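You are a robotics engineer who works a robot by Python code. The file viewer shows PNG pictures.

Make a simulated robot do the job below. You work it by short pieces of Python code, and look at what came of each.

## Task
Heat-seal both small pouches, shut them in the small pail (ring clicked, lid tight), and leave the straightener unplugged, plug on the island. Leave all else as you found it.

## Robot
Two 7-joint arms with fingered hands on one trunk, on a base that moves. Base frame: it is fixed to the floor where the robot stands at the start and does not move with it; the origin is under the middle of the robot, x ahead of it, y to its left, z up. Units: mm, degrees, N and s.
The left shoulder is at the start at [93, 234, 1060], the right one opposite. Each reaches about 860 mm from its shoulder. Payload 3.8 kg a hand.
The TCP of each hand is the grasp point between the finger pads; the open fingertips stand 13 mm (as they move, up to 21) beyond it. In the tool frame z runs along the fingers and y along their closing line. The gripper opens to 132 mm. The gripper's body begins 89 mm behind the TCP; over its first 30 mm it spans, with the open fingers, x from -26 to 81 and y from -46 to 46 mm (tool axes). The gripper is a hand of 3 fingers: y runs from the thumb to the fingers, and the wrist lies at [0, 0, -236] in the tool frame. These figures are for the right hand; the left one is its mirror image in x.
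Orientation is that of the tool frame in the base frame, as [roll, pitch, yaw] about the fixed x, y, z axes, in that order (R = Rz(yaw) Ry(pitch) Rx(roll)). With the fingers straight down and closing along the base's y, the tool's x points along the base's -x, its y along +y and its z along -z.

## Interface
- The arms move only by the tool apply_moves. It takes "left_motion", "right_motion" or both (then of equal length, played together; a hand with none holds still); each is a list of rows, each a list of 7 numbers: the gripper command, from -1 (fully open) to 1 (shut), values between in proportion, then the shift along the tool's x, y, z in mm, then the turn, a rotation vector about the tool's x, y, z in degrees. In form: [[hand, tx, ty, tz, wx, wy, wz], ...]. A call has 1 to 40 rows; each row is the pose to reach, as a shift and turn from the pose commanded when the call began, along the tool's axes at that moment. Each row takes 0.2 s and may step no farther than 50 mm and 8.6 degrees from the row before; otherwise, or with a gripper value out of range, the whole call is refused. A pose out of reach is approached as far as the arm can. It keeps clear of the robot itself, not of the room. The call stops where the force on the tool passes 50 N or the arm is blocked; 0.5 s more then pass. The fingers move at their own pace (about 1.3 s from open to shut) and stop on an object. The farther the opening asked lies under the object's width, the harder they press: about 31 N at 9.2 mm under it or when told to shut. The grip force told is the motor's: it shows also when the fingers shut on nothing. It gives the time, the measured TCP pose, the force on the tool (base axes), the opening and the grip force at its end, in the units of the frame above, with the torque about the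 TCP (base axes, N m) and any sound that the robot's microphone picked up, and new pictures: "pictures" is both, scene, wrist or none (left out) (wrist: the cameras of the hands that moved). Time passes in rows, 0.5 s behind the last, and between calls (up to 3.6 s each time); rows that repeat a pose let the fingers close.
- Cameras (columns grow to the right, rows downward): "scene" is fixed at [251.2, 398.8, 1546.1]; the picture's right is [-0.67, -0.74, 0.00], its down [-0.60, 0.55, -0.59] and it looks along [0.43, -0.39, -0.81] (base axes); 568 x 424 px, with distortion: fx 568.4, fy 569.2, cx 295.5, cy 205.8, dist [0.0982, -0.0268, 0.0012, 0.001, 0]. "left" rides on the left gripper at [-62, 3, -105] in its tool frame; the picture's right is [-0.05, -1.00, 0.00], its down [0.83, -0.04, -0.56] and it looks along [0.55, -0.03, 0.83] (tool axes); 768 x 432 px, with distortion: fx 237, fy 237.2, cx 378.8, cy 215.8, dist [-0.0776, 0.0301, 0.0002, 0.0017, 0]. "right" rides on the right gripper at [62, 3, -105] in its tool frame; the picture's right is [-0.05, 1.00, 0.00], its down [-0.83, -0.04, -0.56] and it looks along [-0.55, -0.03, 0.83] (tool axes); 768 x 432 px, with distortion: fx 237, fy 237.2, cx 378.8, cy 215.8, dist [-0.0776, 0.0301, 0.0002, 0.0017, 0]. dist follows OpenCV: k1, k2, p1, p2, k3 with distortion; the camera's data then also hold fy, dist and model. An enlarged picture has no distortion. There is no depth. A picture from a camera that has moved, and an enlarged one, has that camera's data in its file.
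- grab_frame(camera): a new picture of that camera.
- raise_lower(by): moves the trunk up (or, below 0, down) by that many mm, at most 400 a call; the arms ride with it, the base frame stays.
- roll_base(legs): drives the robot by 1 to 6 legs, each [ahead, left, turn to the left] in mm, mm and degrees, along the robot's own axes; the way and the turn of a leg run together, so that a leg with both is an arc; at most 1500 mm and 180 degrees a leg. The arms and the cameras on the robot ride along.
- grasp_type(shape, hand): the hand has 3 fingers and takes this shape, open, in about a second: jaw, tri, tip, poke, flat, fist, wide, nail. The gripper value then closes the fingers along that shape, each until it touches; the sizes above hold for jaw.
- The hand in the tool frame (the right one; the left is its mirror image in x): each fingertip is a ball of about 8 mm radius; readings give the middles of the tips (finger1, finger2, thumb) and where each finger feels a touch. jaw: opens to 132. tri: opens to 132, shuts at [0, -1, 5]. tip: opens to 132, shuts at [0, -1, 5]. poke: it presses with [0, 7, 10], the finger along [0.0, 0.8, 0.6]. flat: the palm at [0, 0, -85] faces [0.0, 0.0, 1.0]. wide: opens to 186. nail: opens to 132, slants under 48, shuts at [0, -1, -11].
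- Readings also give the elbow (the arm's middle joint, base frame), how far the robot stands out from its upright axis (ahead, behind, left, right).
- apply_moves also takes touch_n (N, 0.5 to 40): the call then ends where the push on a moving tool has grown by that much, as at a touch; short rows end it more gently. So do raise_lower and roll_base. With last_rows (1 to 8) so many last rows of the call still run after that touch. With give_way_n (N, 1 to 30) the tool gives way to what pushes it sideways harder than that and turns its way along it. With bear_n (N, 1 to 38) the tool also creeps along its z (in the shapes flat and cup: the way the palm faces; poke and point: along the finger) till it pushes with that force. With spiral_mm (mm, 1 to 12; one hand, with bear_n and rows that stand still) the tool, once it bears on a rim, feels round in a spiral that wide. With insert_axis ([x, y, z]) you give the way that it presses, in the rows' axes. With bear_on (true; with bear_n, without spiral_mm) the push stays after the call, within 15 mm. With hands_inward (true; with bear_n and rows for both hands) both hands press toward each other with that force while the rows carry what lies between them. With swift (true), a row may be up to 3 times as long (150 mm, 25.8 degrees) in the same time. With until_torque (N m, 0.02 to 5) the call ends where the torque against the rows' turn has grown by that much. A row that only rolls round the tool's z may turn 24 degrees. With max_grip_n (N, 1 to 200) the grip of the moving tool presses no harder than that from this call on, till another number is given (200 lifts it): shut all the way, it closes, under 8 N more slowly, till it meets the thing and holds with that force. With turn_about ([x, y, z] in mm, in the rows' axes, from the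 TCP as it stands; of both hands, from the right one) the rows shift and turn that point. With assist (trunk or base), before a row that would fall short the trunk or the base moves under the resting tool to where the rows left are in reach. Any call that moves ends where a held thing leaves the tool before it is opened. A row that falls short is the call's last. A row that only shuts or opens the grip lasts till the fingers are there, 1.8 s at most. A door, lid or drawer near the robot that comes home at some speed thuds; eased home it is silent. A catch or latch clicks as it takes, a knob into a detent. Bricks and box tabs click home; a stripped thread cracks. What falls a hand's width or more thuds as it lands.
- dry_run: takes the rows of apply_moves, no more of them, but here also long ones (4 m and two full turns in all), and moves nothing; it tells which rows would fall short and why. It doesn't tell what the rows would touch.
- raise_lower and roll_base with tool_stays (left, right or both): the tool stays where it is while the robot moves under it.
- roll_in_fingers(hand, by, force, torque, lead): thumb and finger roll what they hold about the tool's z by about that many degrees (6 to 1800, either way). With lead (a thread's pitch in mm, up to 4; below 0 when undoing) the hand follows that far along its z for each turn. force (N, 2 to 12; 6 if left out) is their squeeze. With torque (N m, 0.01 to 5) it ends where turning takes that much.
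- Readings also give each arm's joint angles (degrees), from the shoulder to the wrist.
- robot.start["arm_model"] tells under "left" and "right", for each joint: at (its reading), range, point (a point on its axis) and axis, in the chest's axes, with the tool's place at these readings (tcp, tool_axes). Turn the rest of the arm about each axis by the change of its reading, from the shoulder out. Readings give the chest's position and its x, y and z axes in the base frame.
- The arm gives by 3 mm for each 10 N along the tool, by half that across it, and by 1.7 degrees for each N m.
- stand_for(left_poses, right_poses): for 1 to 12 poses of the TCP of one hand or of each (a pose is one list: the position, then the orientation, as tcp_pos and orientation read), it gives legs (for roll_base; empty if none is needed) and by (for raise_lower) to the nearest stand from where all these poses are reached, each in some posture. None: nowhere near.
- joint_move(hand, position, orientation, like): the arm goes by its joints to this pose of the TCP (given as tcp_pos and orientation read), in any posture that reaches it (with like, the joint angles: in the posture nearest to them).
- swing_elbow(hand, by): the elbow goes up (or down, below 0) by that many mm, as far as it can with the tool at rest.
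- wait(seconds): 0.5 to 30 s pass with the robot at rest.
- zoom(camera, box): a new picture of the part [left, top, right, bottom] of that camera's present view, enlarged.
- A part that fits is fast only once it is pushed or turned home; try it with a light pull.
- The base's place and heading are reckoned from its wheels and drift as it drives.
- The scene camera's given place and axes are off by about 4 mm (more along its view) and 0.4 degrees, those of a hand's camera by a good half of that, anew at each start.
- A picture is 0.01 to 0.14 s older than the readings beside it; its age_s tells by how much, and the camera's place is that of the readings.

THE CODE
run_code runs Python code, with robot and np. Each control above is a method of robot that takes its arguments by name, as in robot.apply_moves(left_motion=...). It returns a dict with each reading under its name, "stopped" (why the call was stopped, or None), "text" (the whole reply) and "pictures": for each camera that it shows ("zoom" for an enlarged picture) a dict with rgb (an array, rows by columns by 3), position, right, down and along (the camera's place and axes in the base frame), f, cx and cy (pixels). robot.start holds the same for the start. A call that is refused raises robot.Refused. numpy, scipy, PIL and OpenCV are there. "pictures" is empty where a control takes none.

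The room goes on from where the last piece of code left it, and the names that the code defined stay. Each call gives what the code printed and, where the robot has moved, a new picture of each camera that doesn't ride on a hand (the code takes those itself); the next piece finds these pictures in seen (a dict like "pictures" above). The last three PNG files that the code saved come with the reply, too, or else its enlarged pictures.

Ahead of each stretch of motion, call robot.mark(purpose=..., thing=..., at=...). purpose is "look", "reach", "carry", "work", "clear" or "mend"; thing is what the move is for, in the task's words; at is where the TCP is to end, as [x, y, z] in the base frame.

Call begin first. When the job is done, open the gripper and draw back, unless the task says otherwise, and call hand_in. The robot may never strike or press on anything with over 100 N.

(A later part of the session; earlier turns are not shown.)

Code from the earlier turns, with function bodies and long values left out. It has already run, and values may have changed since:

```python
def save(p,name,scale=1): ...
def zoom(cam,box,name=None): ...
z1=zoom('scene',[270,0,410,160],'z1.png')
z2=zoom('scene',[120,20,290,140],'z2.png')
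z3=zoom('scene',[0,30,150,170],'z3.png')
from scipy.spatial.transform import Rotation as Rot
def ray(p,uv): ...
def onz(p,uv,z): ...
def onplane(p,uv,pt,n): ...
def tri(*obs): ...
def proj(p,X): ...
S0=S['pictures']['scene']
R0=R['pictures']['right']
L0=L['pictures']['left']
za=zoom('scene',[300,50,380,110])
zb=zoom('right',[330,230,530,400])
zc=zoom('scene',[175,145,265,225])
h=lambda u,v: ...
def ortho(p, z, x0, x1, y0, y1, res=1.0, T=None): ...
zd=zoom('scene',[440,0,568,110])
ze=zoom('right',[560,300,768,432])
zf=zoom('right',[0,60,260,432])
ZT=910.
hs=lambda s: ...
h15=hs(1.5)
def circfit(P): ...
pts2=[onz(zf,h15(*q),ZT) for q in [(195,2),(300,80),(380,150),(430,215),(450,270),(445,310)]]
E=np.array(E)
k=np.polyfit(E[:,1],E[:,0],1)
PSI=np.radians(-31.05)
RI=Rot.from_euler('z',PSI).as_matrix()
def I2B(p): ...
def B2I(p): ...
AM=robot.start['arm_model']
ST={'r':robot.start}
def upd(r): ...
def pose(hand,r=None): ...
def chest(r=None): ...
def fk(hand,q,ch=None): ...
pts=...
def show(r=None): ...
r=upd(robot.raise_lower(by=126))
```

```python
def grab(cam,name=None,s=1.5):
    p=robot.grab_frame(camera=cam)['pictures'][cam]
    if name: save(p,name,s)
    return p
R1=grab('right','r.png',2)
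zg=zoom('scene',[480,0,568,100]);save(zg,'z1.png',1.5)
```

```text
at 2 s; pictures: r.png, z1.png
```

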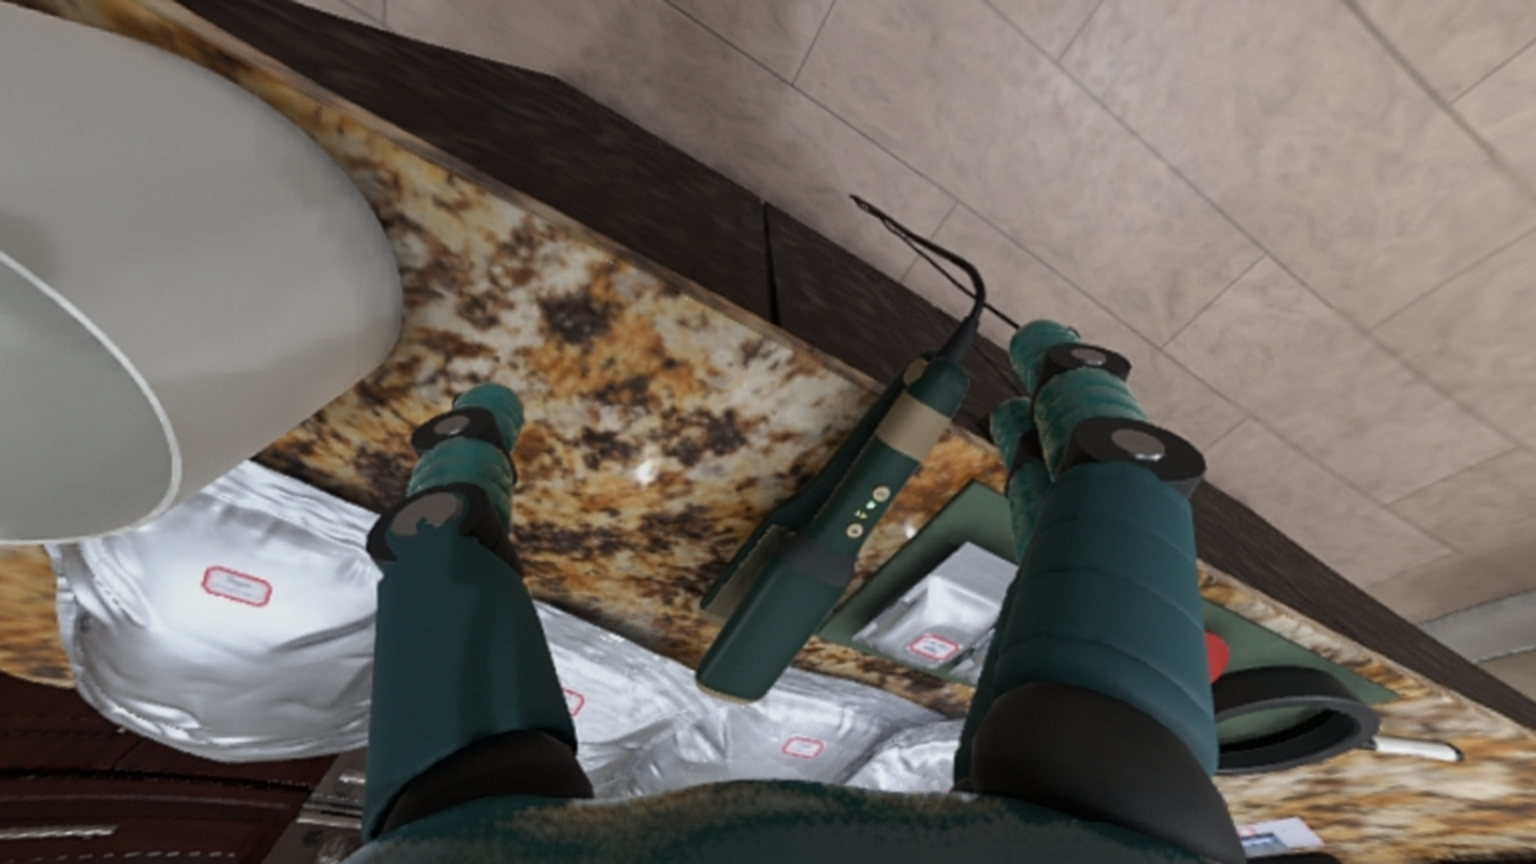

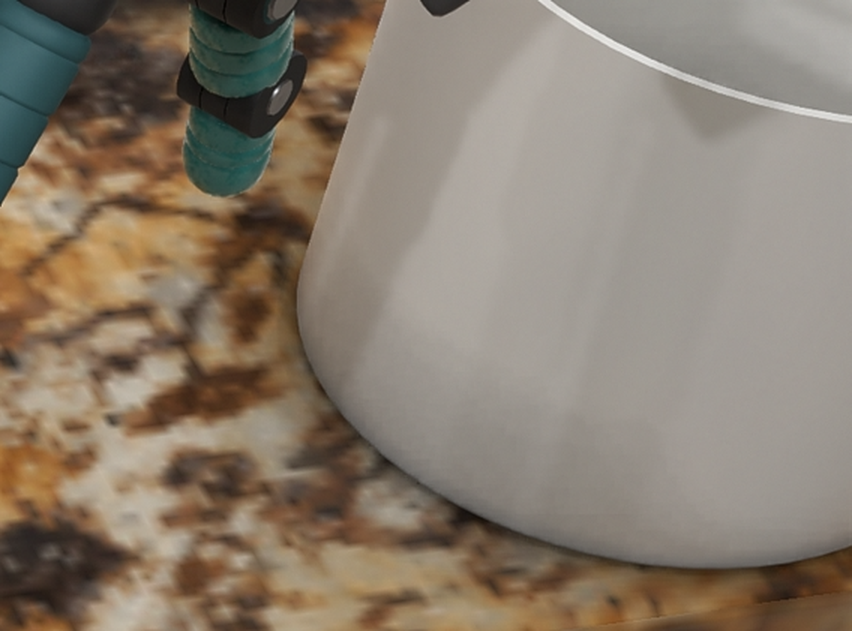

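```python
zh=zoom('right',[335,160,520,360]);save(zh,'z1.png',2)
zi=zoom('right',[590,310,768,432]);save(zi,'z2.png',2)
zj=zoom('right',[0,0,260,300]);save(zj,'z3.png',2)
```

```text
at 2 s; pictures: z1.png, z2.png, z3.png
```

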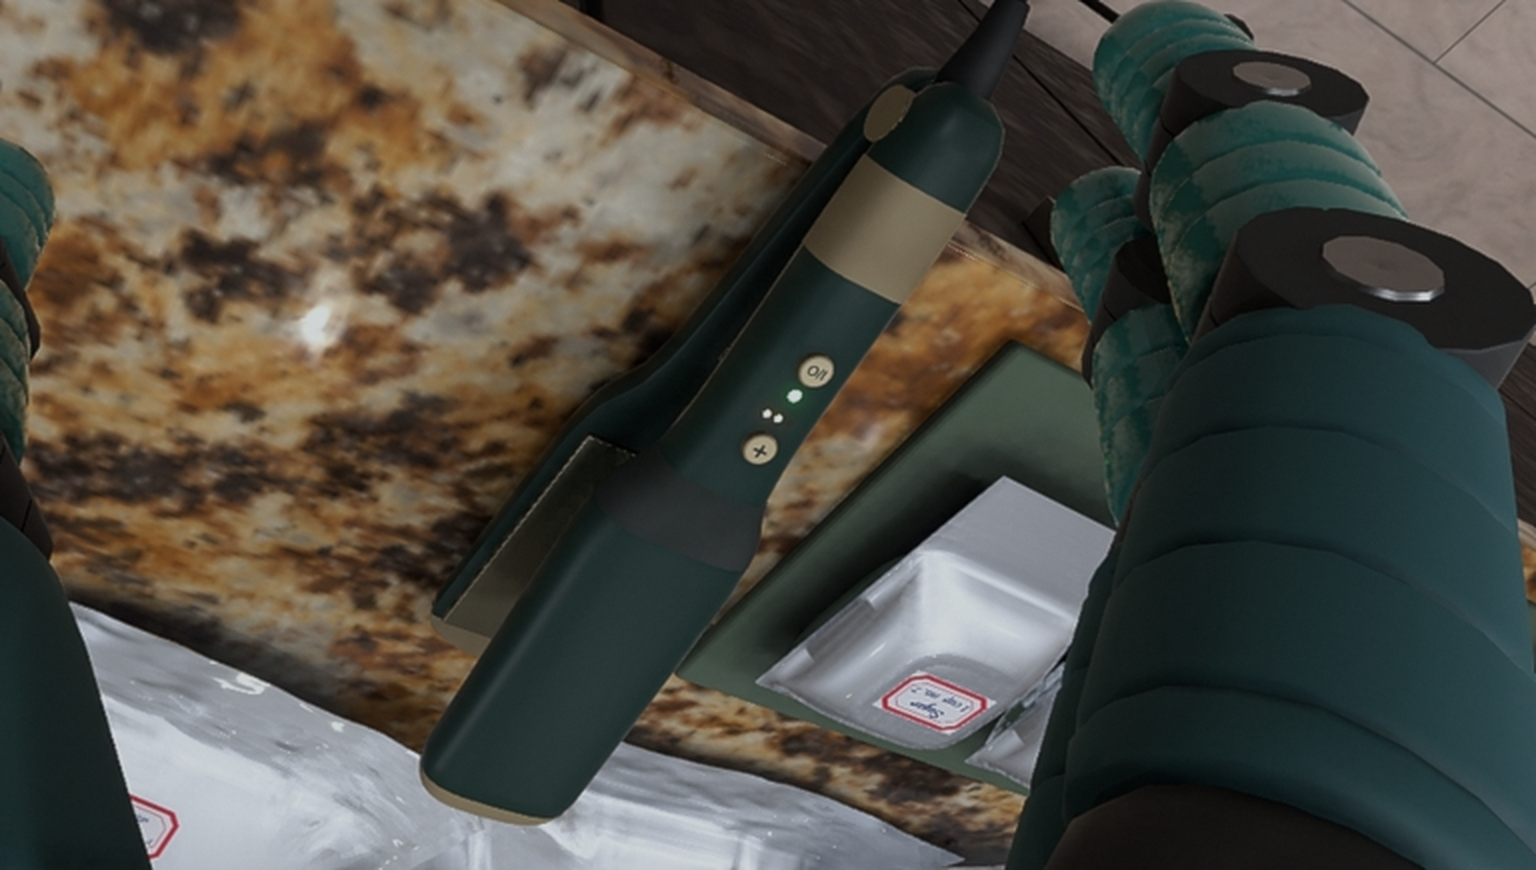

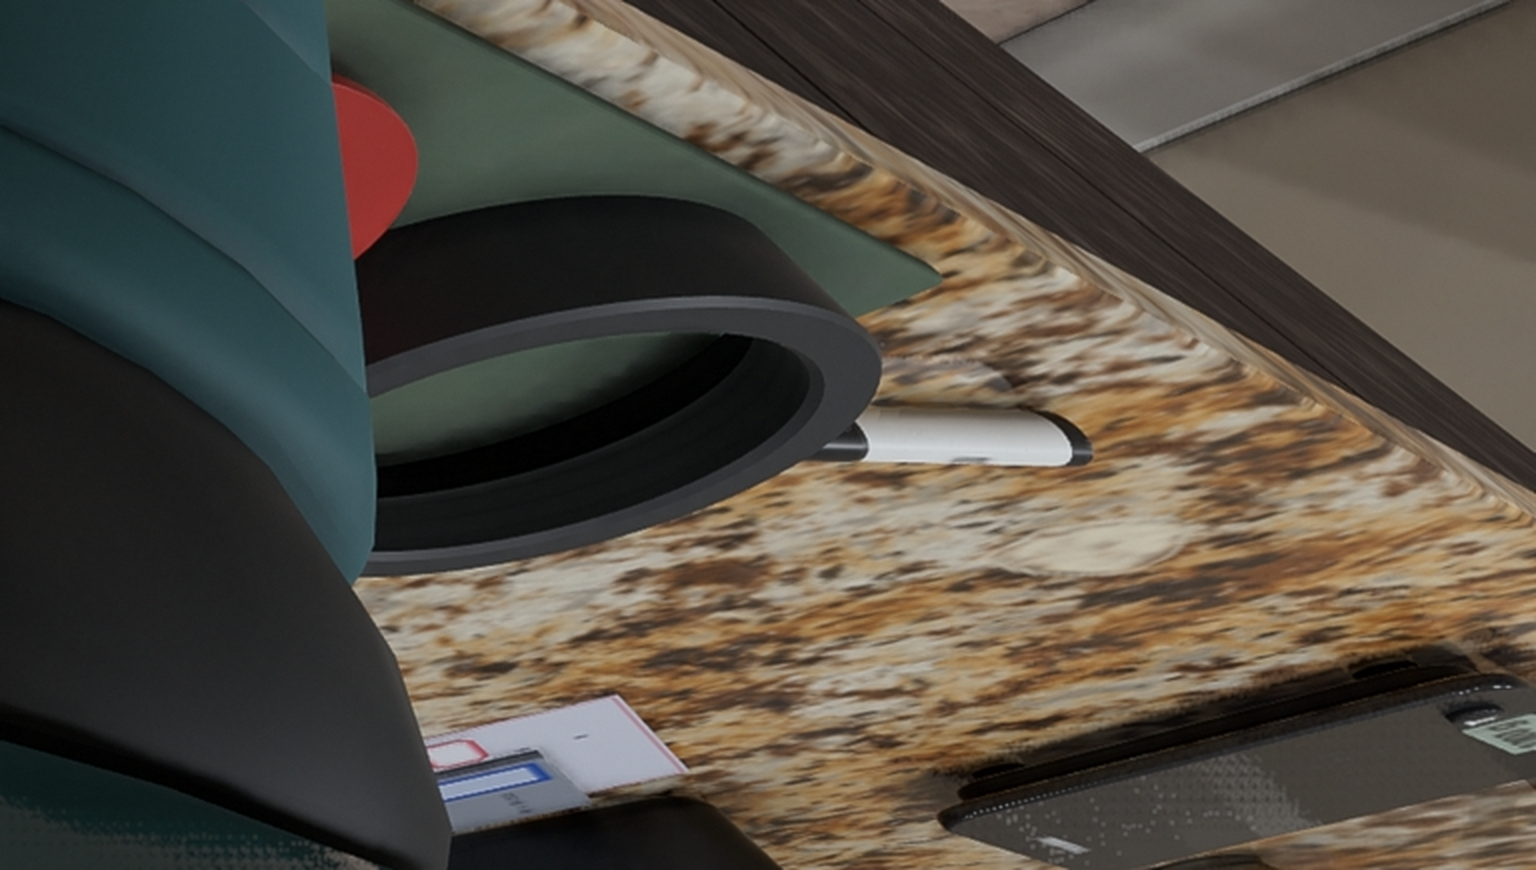

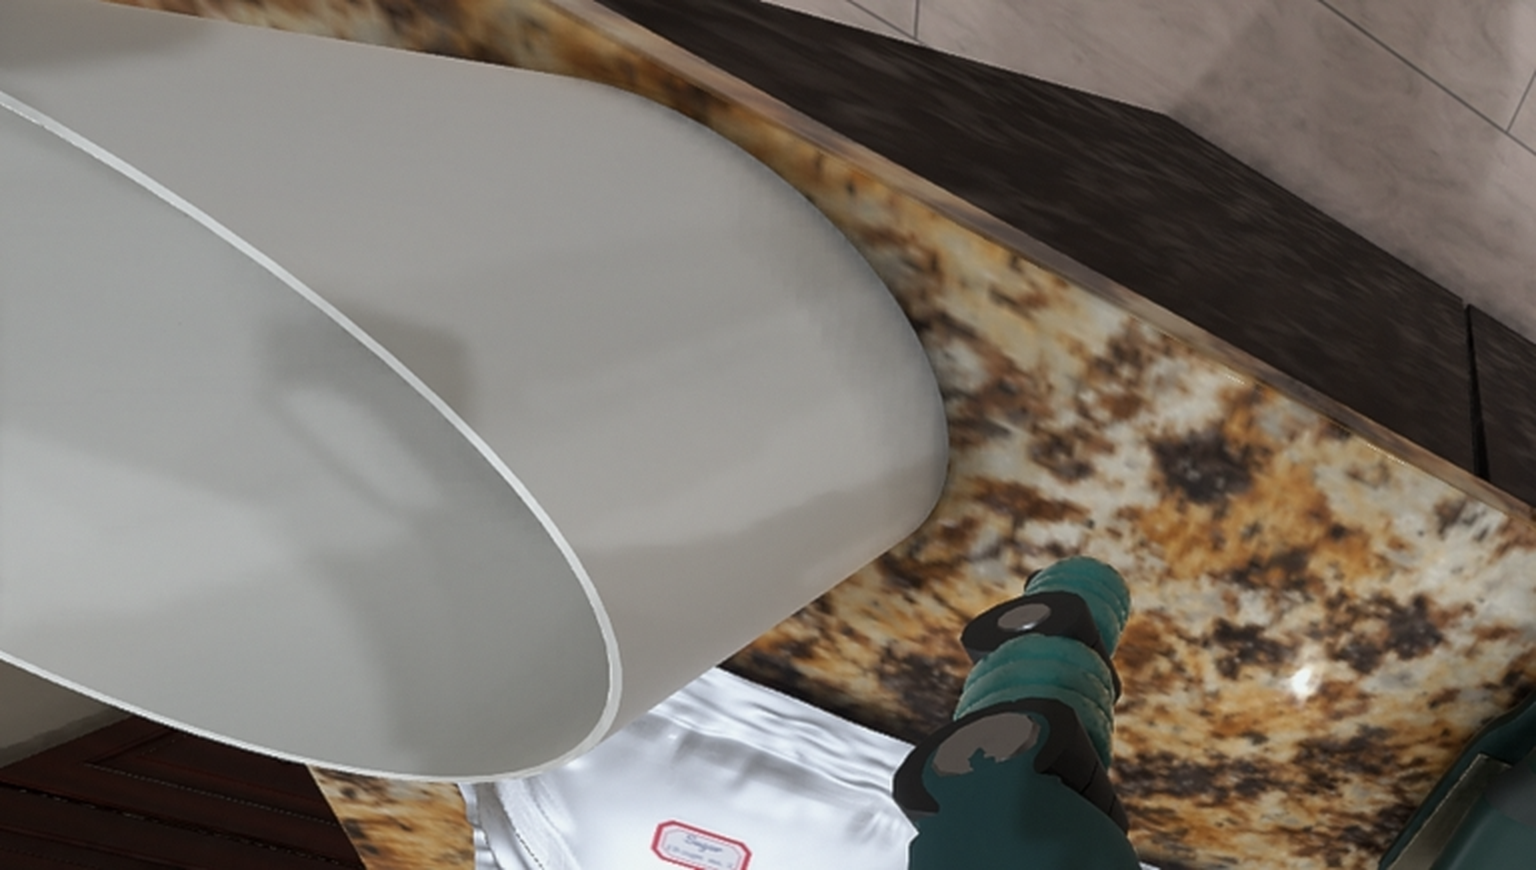

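```python
def T(n,*obs):
    x,e=tri(*obs);print(n,B2I(x),e);return B2I(x)
# pouch 7
T('p7 flap R',(z2,(506,273)),(zh,h(1004,476)))
T('p7 back R',(z2,(471,78)),(zh,h(757,683)))
T('p7 label a',(z2,(431,130)),(zh,h(918,673)))
T('p7 label b',(z2,(428,95)),(zh,h(872,705)))
T('p7 label c',(z2,(341,102)),(zh,h(953,739)))
T('p7 label d',(z2,(344,138)),(zh,h(999,705)))
T('plus',(za,h(553,289)),(zh,h(760,451)),(zb,h(871,709)))
T('io',(za,h(611,511)),(zh,h(817,372)),(zb,h(980,595)))
T('plate near R',(zh,h(590,436)),(zb,h(565,562)))
T('plate far R',(zh,h(443,620)),(zb,h(334,766)))
T('mat near R',(z2,(555,366)),(zh,h(1012,343)))
T('mat far R',(z2,(485,64)),(zh,h(677,676)))
for z in (925,930,935):
    print(z,'plate L near',B2I(onz(za,h(215,290),z)),'far',B2I(onz(z1,(180,69),z)))
    for n,q in dict(p7fl=(308,294),p7fr=(506,273),p7bl=(290,95),p7br=(471,78),p6fl=(76,330),p6fr=(277,297),p6bl=(52,129),p6br=(237,101)).items(): print('  ',n,B2I(onz(z2,q,z)))
for z in (1030,1040,1050,1060,1070,1080):
    a=[B2I(onz(zj,h(*q),z)) for q in [(0,97),(200,217),(400,372),(540,517),(605,625),(613,700),(560,762),(460,779),(300,760),(150,716),(0,654)]]
    b=[B2I(onz(zg,h15(*q),z)) for q in [(545,0),(620,48),(700,83),(780,106),(850,119)]]
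    c,rr,e=circfit(a);print(z,c,rr,np.abs(e).max(),np.linalg.norm(np.array(b)[:,:2]-c,axis=1)-rr)
a=[B2I(onz(zj,h(*q),ZT)) for q in [(620,88),(750,158),(860,255),(930,360),(949,450),(935,510)]];print(circfit(a))
a=[B2I(onz(zg,h15(*q),ZT)) for q in [(297,310),(320,385),(400,468),(500,525),(600,557),(720,569),(850,548)]];print(circfit(a))
```

```text
p7 flap R [642.4 381.6 939.3] [0.6 0.6]
p7 back R [780.6 374.8 939.9] [0.8 0.8]
p7 label a [722.4 402.4 959.8] [1.3 1.3]
p7 label b [746.6 400.  960.2] [1. 1.]
p7 label c [748.8 441.  961.1] [1.2 1.2]
p7 label d [724.2 442.8 960. ] [1. 1.]
plus [647.3 277.5 971.6] [0.4 0.7 0.8]
io [618.5 278.  966.2] [0.5 0.6 0.8]
plate near R [704.4 254.8 926.1] [0.1 0.1]
plate far R [824.5 252.7 924.9] [0.2 0.2]
mat near R [607.4 366.6 912.9] [1.5 1.5]
mat far R [817.9 362.5 918.7] [1.3 1.3]
925 plate L near [706.8 299.3 925. ] far [820.8 299.1 925. ]
   p7fl [660.7 470.6 925. ]
   p7fr [656.4 379.4 925. ]
   p7bl [802.8 463.5 925. ]
   p7br [798.1 372.5 925. ]
   p6fl [658.5 575.7 925. ]
   p6fr [661.6 484.7 925. ]
   p6bl [800.1 581.3 925. ]
   p6br [803.4 490.  925. ]
930 plate L near [701.2 300.6 930. ] far [814.2 300.5 930. ]
   p7fl [655.5 470.6 930. ]
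   p7fr [651.2 380.2 930. ]
   p7bl [796.5 463.6 930. ]
   p7br [791.8 373.3 930. ]
   p6fl [653.2 574.9 930. ]
   p6fr [656.4 484.6 930. ]
   p6bl [793.7 580.4 930. ]
   p6br [797.  489.8 930. ]
935 plate L near [695.6 302.  935. ] far [807.7 301.8 935. ]
   p7fl [650.3 470.6 935. ]
   p7fr [646.  380.9 935. ]
   p7bl [790.1 463.7 935. ]
   p7br [785.4 374.1 935. ]
   p6fl [648.  574.1 935. ]
   p6fr [651.1 484.5 935. ]
   p6bl [787.3 579.5 935. ]
   p6br [790.6 489.7 935. ]
1030 [ 696.2 -132.2] 99.01064438772354 0.7467114076677177 [ 3.9  2.9  1.3 -0.9 -2.9]
1040 [ 682.3 -114.8] 92.36117196447894 0.696562891297873 [ 2.9  2.3  1.3 -0.2 -1.5]
1050 [668.5 -97.3] 85.71169953895856 0.646414375638571 [1.9 1.7 1.4 0.6 0.2]
1060 [654.7 -79.9] 79.0622271154507 0.5962658592936094 [1.  1.2 1.6 1.7 2.1]
1070 [640.9 -62.5] 72.4127546919501 0.5461173429549717 [-0.   0.8  2.   3.1  4.5]
1080 [627.  -45.1] 65.76328226844687 0.4959688266148987 [-0.9  0.6  2.7  4.8  7.2]
(array([ 677.3, -106.4]), np.float64(87.05444946569892), array([ 0.5, -0.8, -0.1,  0.8, -0.3, -0.1]))
(array([ 679. , -104.1]), np.float64(85.2688026495286), array([-0.2,  0.3, -0.1, -0. ,  0.1, -0.2,  0.1]))
at 2 s; pictures: none, as the robot has not moved
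```

```python
from scipy.optimize import least_squares
CH0=(np.array([-19.1,0.8,1184.3]),np.array(ST['r']['chest axes']).T)
def chest_at(u,v,hd=0,dz=0):  # in island frame
    Rz=Rot.from_euler('z',hd,degrees=True).as_matrix()
    return Rz@CH0[0]+np.array([u,v,dz]),Rz@CH0[1]
def frame(z,x):
    z=np.array(z,float);z/=np.linalg.norm(z);x=np.array(x,float);x=x-z*(x@z);x/=np.linalg.norm(x)
    return np.stack([x,np.cross(z,x),z],1)
def ik(hand,P,Rm,ch,q0,w=0.02,margin=2):
    lo,hi=np.array(AM[hand]['range']).T;lo=lo+margin;hi=hi-margin
    q0=np.clip(q0,lo+1e-3,hi-1e-3)
    def f(q):
        p,r,_,_=fk(hand,q,ch)
        return np.r_[p-P,Rot.from_matrix(r@Rm.T).as_rotvec()*300,w*(q-q0)]
    s=least_squares(f,q0,bounds=(lo,hi),max_nfev=60)
    e=f(s.x);return s.x,np.linalg.norm(e[:3]),np.degrees(np.linalg.norm(e[3:6])/300)
qR=np.array(ST['r']['right_joint angles']);qL=np.array(ST['r']['left_joint angles'])
D=[0,0,-1]
for st in [(270,300),(300,300),(300,350),(330,300)]:
    ch=chest_at(*st);print('stand',st)
    q=qR.copy()
    for n,P,Rm in [('mid',(750,250,1050),frame(D,[0,-1,0])),('p7',(742,422,940),frame(D,[1,0,0])),('p6',(740,532,940),frame(D,[1,0,0])),('p6up',(740,532,1040),frame(D,[1,0,0])),('seal',(764,184,935),frame(D,[0,-1,0])),('pailup',(678,-135,1090),frame(D,[0,-1,0])),('pail',(678,-135,945),frame([0,-.28,-.96],[0,-1,0]))]:
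        q,e1,e2=ik('right',np.array(P,float),Rm,ch,q);print('  ',n,q,round(e1,1),round(e2,1),fk('right',q,ch)[2][3])
    q=qR.copy()
    for n,P,Rm in [('p7b',(742,422,940),frame(D,[-1,0,0])),('p6b',(740,532,940),frame(D,[-1,0,0])),('sealb',(764,184,935),frame(D,[0,1,0]))]:
        q,e1,e2=ik('right',np.array(P,float),Rm,ch,q);print('  ',n,q,round(e1,1),round(e2,1),fk('right',q,ch)[2][3])
    q,e1,e2=ik('left',np.array((775,277,950.)),frame([0,-.37,-.93],[0,-1,0]),ch,qL);print('   press',q,round(e1,1),round(e2,1))
```

```text
stand (270, 300)
   mid [  87.5   32.3  -49.2   83.9   82.6 -111.1 -113.6] 0.0 0.0 [ 611.5    5.9 1182.9]
   p7 [ 106.9   17.5  -90.8   86.2   90.   -70.7 -170. ] 50.6 13.8 [ 609.5  119.8 1247.5]
   p6 [ 108.5    3.   -88.    70.    90.   -70.7 -170. ] 64.0 16.1 [ 587.6  197.6 1231.2]
   p6up [ 111.3    6.1  -74.7   70.9   90.1  -83.5 -170. ] 71.8 16.8 [ 588.3  187.6 1258.6]
   seal [  92.1   46.4  -81.9   88.3   94.2  -80.9 -119.6] 0.0 0.0 [ 593.1  -57.3 1216.3]
   pailup [  94.3   96.   -76.3   98.2  107.1  -94.7 -156.3] 0.0 0.0 [ 395.7 -228.4 1293.4]
   pail [  83.1   87.9  -84.9  109.2   83.9  -83.7 -139.4] 0.0 0.0 [ 434.6 -222.2 1253.8]
   p7b [ 88.3   2.9 -54.8  56.3  68.  -99.5 -24.4] 0.0 0.0 [ 595.1  164.4 1138.4]
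   p6b [107.4 -20.6 -69.3  10.9  88.2 -85.4 -38.1] 14.7 2.2 [ 516.9  299.3 1190.1]
   sealb [ 96.2   6.2 -61.4   4.   78.1 -99.2  16.3] 84.0 12.5 [ 601.9  161.7 1183.6]
   press [ 77.2  30.3 -53.6  79.8 -96.3  82.5  59.7] 0.0 0.0
stand (300, 300)
   mid [  85.6   33.6  -47.9   91.8   84.4 -112.4 -107.5] 0.0 0.0 [ 638.9   -4.6 1175.3]
   p7 [ 105.3   17.2  -87.7   88.    90.   -74.1 -170. ] 41.4 11.1 [ 640.6  118.9 1239.5]
   p6 [ 107.7    2.2  -85.6   71.    90.   -73.6 -170. ] 54.4 13.6 [ 616.6  200.7 1226.5]
   p6up [ 110.5    4.9  -72.    71.7   90.1  -86.6 -170. ] 61.5 14.1 [ 617.1  192.5 1253.5]
   seal [  89.3   48.8  -78.4   96.5   91.5  -82.8 -114.1] 0.0 0.0 [ 616.4  -73.5 1208. ]
   pailup [  91.3  101.   -73.   104.7  108.1  -94.4 -154.7] 0.0 0.0 [ 398.3 -236.2 1294.2]
   pail [  79.6   92.1  -81.8  115.9   83.   -84.  -137. ] 0.0 0.0 [ 441.8 -232.1 1255.7]
   p7b [  85.6    4.6  -55.    66.2   68.  -101.9  -17.7] 0.0 0.0 [ 626.5  150.9 1125.8]
   p6b [108.4 -21.  -74.8  13.7  94.3 -86.5 -34.7] 2.2 0.3 [ 544.2  301.8 1190.7]
   sealb [ 89.8  48.9 -79.2  96.4  92.  -82.2  65.8] 0.0 0.0 [ 616.5  -73.  1210.7]
   press [ 74.3  31.8 -52.   88.4 -98.4  83.9  65.3] 0.0 0.0
stand (300, 350)
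   mid [  82.3   40.7  -45.8   96.5   85.9 -113.  -110.5] 0.0 0.0 [ 626.3    2.8 1172. ]
   p7 [ 105.2   24.4  -89.8   95.5   90.   -72.7 -170. ] 39.1 10.7 [ 643.5  130.  1249.6]
   p6 [ 106.3    8.8  -86.2   78.8   90.   -74.4 -170. ] 46.6 12.1 [ 630.2  214.9 1231.3]
   p6up [ 107.7   11.   -71.    79.1   90.1  -89.3 -170. ] 54.2 12.6 [ 630.4  207.  1250.5]
   seal [  85.6   55.7  -75.8   99.2   90.8  -83.5 -118.8] 0.0 0.0 [ 595.7  -61.1 1204.4]
   pailup [  87.3  103.2  -71.4   98.   107.3  -94.9 -164. ] 0.0 0.0 [ 385.9 -189.7 1292.2]
   pail [  75.6   96.3  -79.8  111.1   83.2  -81.2 -145.9] 0.0 0.0 [ 418.5 -189.9 1258.3]
   p7b [  81.2   12.6  -54.1   77.3   68.8 -104.4  -16.4] 0.0 0.0 [ 633.4  150.8 1112.6]
   p6b [ 92.3  -6.5 -54.9  48.   67.4 -97.7 -21.9] 0.0 0.0 [ 603.9  267.3 1147.7]
   sealb [  60.6   39.7  -35.9   98.2   66.8 -113.    55.4] 0.0 0.0 [ 583.6  -29.8 1065.7]
   press [  76.9   24.1  -52.5   82.3 -101.3   84.    66.9] 0.0 0.0
stand (330, 300)
   mid [  84.4   34.8  -47.4   99.1   86.8 -113.  -101.4] 0.0 0.0 [ 666.6  -13.3 1171.5]
   p7 [ 103.7   16.8  -84.9   89.7   90.   -77.2 -170. ] 31.8 8.4 [ 671.5  118.8 1230.9]
   p6 [ 106.9    1.1  -83.3   71.9   90.   -76.4 -170. ] 44.6 11.0 [ 645.1  204.7 1221.4]
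   p6up [ 109.8    3.5  -69.5   72.3   90.1  -89.5 -170. ] 50.9 11.5 [ 645.3  198.3 1248.3]
   seal [  86.    50.6  -74.6  104.    89.2  -85.2 -108.9] 0.0 0.0 [ 639.9  -86.9 1196.8]
   pailup [  88.6  106.1  -70.2  110.7  109.6  -93.7 -153.8] 0.0 0.0 [ 399.8 -241.  1297.2]
   pail [  76.4   96.4  -79.4  122.2   82.5  -83.6 -134.9] 0.0 0.0 [ 448.7 -239.5 1260.1]
   p7b [  83.4    5.6  -55.3   74.4   68.1 -104.   -11.7] 0.0 0.0 [ 656.1  142.3 1114.8]
   p6b [ 97.5 -15.7 -54.4  36.8  67.7 -95.  -21.9] 0.0 0.0 [ 603.7  266.3 1161.4]
   sealb [  62.8   36.2  -40.5  103.1   68.6 -113.    65.5] 0.0 0.0 [ 623.9  -57.8 1065. ]
   press [  71.4   32.6  -50.4   96.1 -100.5   85.7   70.4] 0.0 0.0
at 2 s; pictures: none, as the robot has not moved
```

```python
print('feet',onz(L0,(425,167),0),onz(L0,(463,169),0),onz(L0,(425,167),40))
T('cord low',(S0,(285,366)),(R0,(433,102)))
T('cord low',(S0,(285,366)),(L0,(462,30)))
T('cord tail',(S0,(358,160)),(R1,(489,150)))
print('cab foot',B2I(onz(S0,(347,340),0)),B2I(onz(R0,(383,103),0)))
for u in (560,570,580,590,600,610):
    print(u,[B2I(onplane(zc,h(*q),I2B([u,0,0]),RI[:,0])) for q in [(285,313),(744,247),(356,621),(786,556)]])
L1=grab('left','l.png',1.5)
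```

```text
feet [105.8  97.1   0. ] [ 107.1 -102.1    0. ] [121.6 106.3  40. ]
cord low [520.4 379.  108. ] [20.1 20.1]
cord low [558.2 391.8  37.6] [3. 3.]
cord tail [508.  276.9 922.9] [4.4 4.4]
cab foot [613.5 200.5   0. ] [610.6 210.6  -0. ]
560 [array([560. , 515.3, 889.3]), array([560. , 450.4, 888.4]), array([560. , 515.4, 815.7]), array([560. , 450.2, 814.9])]
570 [array([570. , 516.1, 877.4]), array([570. , 450. , 876.5]), array([570. , 516.2, 802.5]), array([570. , 449.8, 801.6])]
580 [array([580. , 517. , 865.5]), array([580. , 449.7, 864.5]), array([580. , 517. , 789.2]), array([580. , 449.4, 788.3])]
590 [array([590. , 517.8, 853.5]), array([590. , 449.3, 852.6]), array([590. , 517.8, 775.9]), array([590., 449., 775.])]
600 [array([600. , 518.6, 841.6]), array([600. , 448.9, 840.6]), array([600. , 518.6, 762.7]), array([600. , 448.7, 761.8])]
610 [array([610. , 519.4, 829.7]), array([610. , 448.5, 828.7]), array([610. , 519.4, 749.4]), array([610. , 448.3, 748.5])]
at 2 s; pictures: l.png
```

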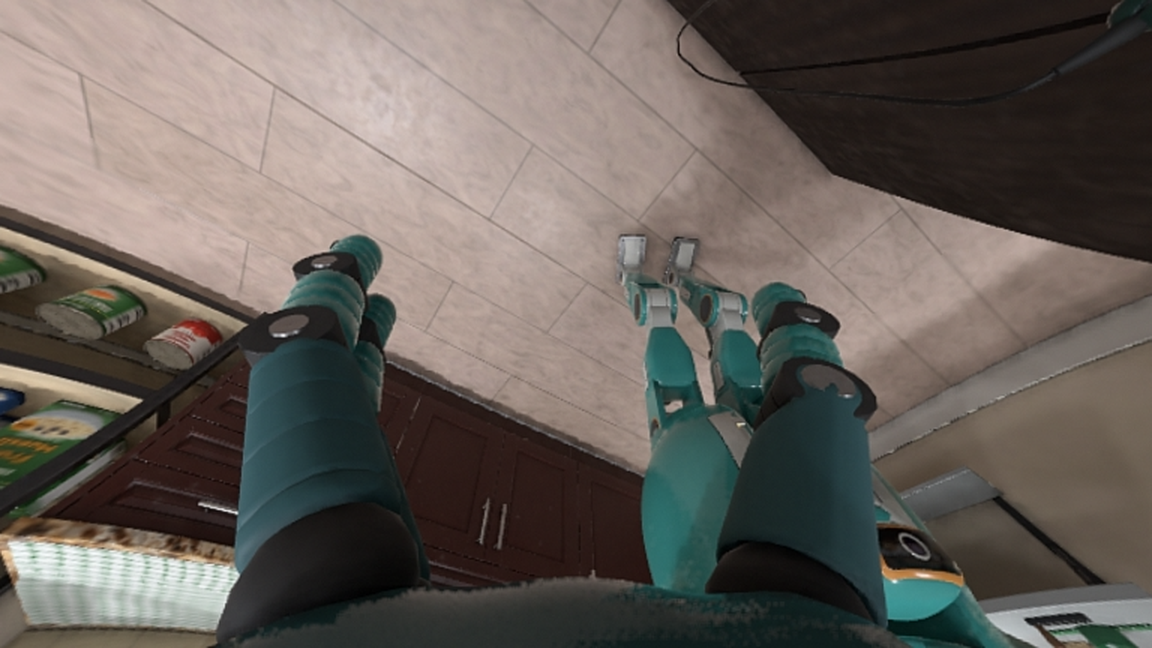

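```python
a=T('bag label',(zf,h15(294,566)),(zj,h(701,850)))
def leg_to(u,v,hd=0.0):
    b=ST['r']['robot x, y, heading'];th0=np.radians(b[2]);th=PSI+np.radians(hd)-th0
    d=I2B([u,v,0])[:2]-np.array(b[:2]);c,s=np.cos(th0),np.sin(th0);d=np.array([c*d[0]+s*d[1],-s*d[0]+c*d[1]])
    if abs(th)>1e-4:
        V=np.array([[np.sin(th),-(1-np.cos(th))],[1-np.cos(th),np.sin(th)]])/th;d=np.linalg.solve(V,d)
    return [float(d[0]),float(d[1]),float(np.degrees(th))]
lg=leg_to(300,350);print(lg)
if a[2]<1030:
    robot.mark(purpose='reach',thing='small pouches',at=I2B([848,202,1075]).tolist())
    r=upd(robot.roll_base(legs=[lg]));show()
    R2=grab('right','r.png',2);L2=grab('left','l.png',2)
```

```text
bag label [947.6 -98.3 949.7] [0.7 0.7]
[385.5185808075571, 261.0353592211666, -31.05]
t 5.4 stopped: None
left I [ 783.4  703.6 1163. ] x [-1.0, -0.0, 0.0] y [-0.0, 1.0, -0.0] z [-0.0, -0.0, -1.0] F [-0.  -0.1  0. ] T [-0.02, -0.0, 0.03] w 132.2 g 0.0 q [92.4, 70.3, -52.3, 76.0, -84.4, 115.2, -60.8] elb [ 535.2  806.4 1272.4]
right I [ 835.6  198.9 1077.6] x [-1.0, -0.0, -0.0] y [-0.0, 1.0, -0.0] z [0.0, -0.0, -1.0] F [ 0.6  1.2 -0.7] T [0.01, 0.01, 0.02] w 132.0 g 0.1 q [88.0, 38.2, -44.2, 69.9, 78.0, -114.0, -43.9] elb [ 626.6   20.4 1194.8]
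base [288.8 347.9] -0.3 trunk [-482.0, 0.0]
at 5 s; pictures: scene, r.png, l.png
```

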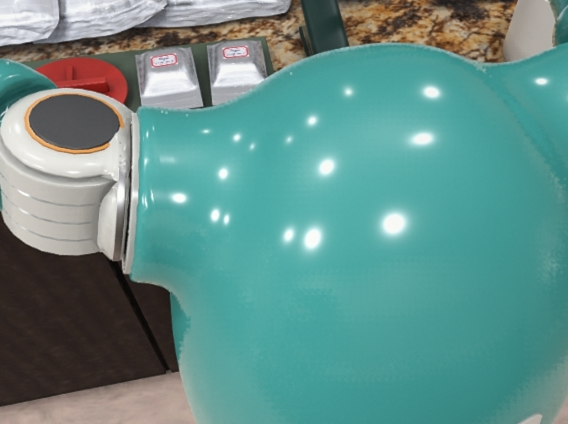

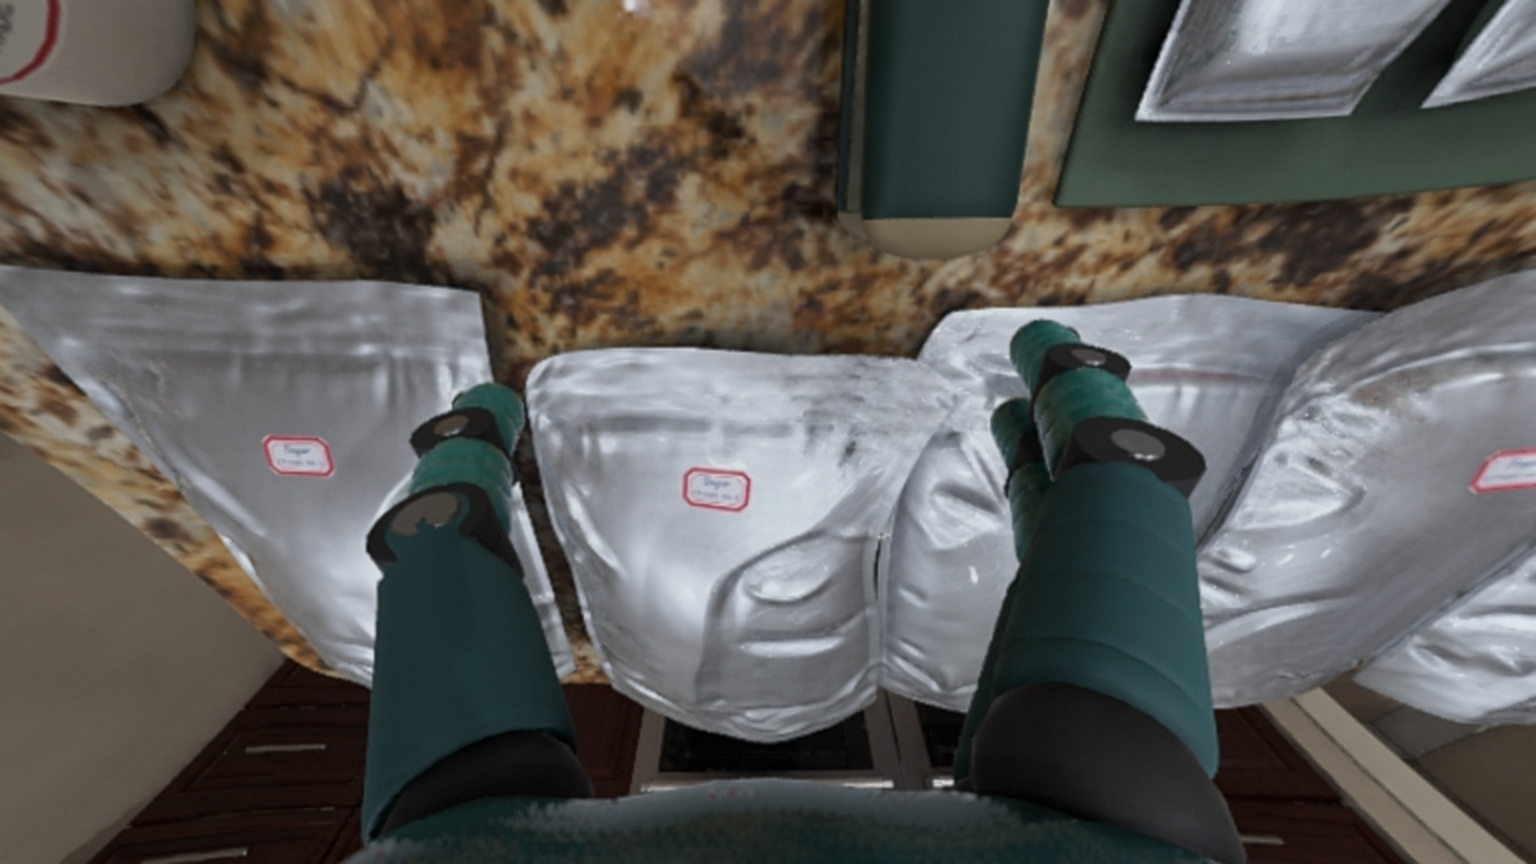

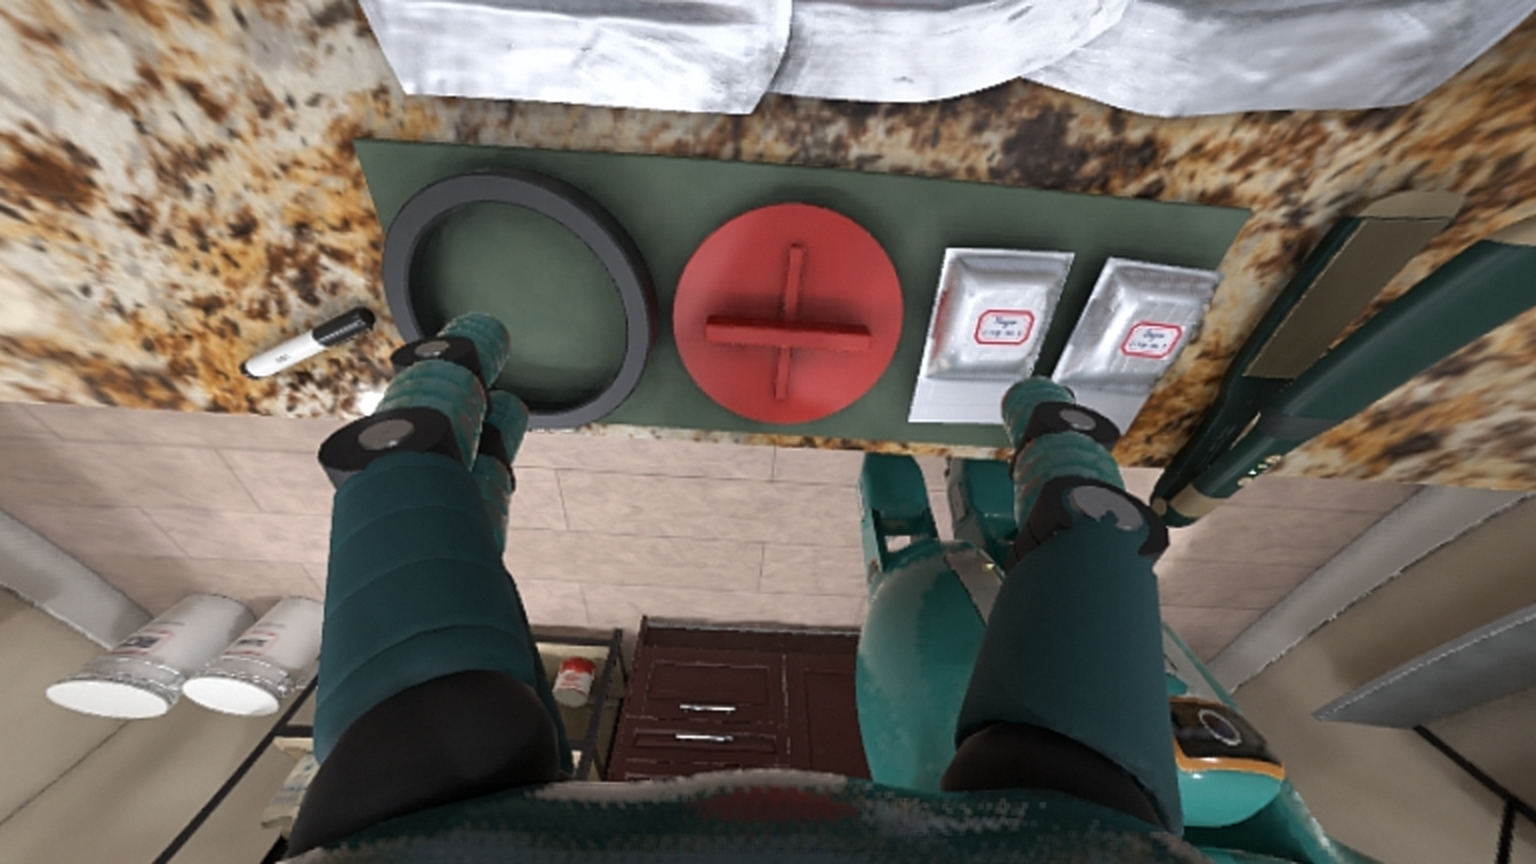

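```python
zk=zoom('left',[445,105,625,225]);save(zk,'z1.png',2)
zl=zoom('left',[570,80,768,275]);save(zl,'z2.png',2)
zm=zoom('right',[400,0,768,140]);save(zm,'z3.png',2)
```

```text
at 5 s; pictures: z1.png, z2.png, z3.png
```

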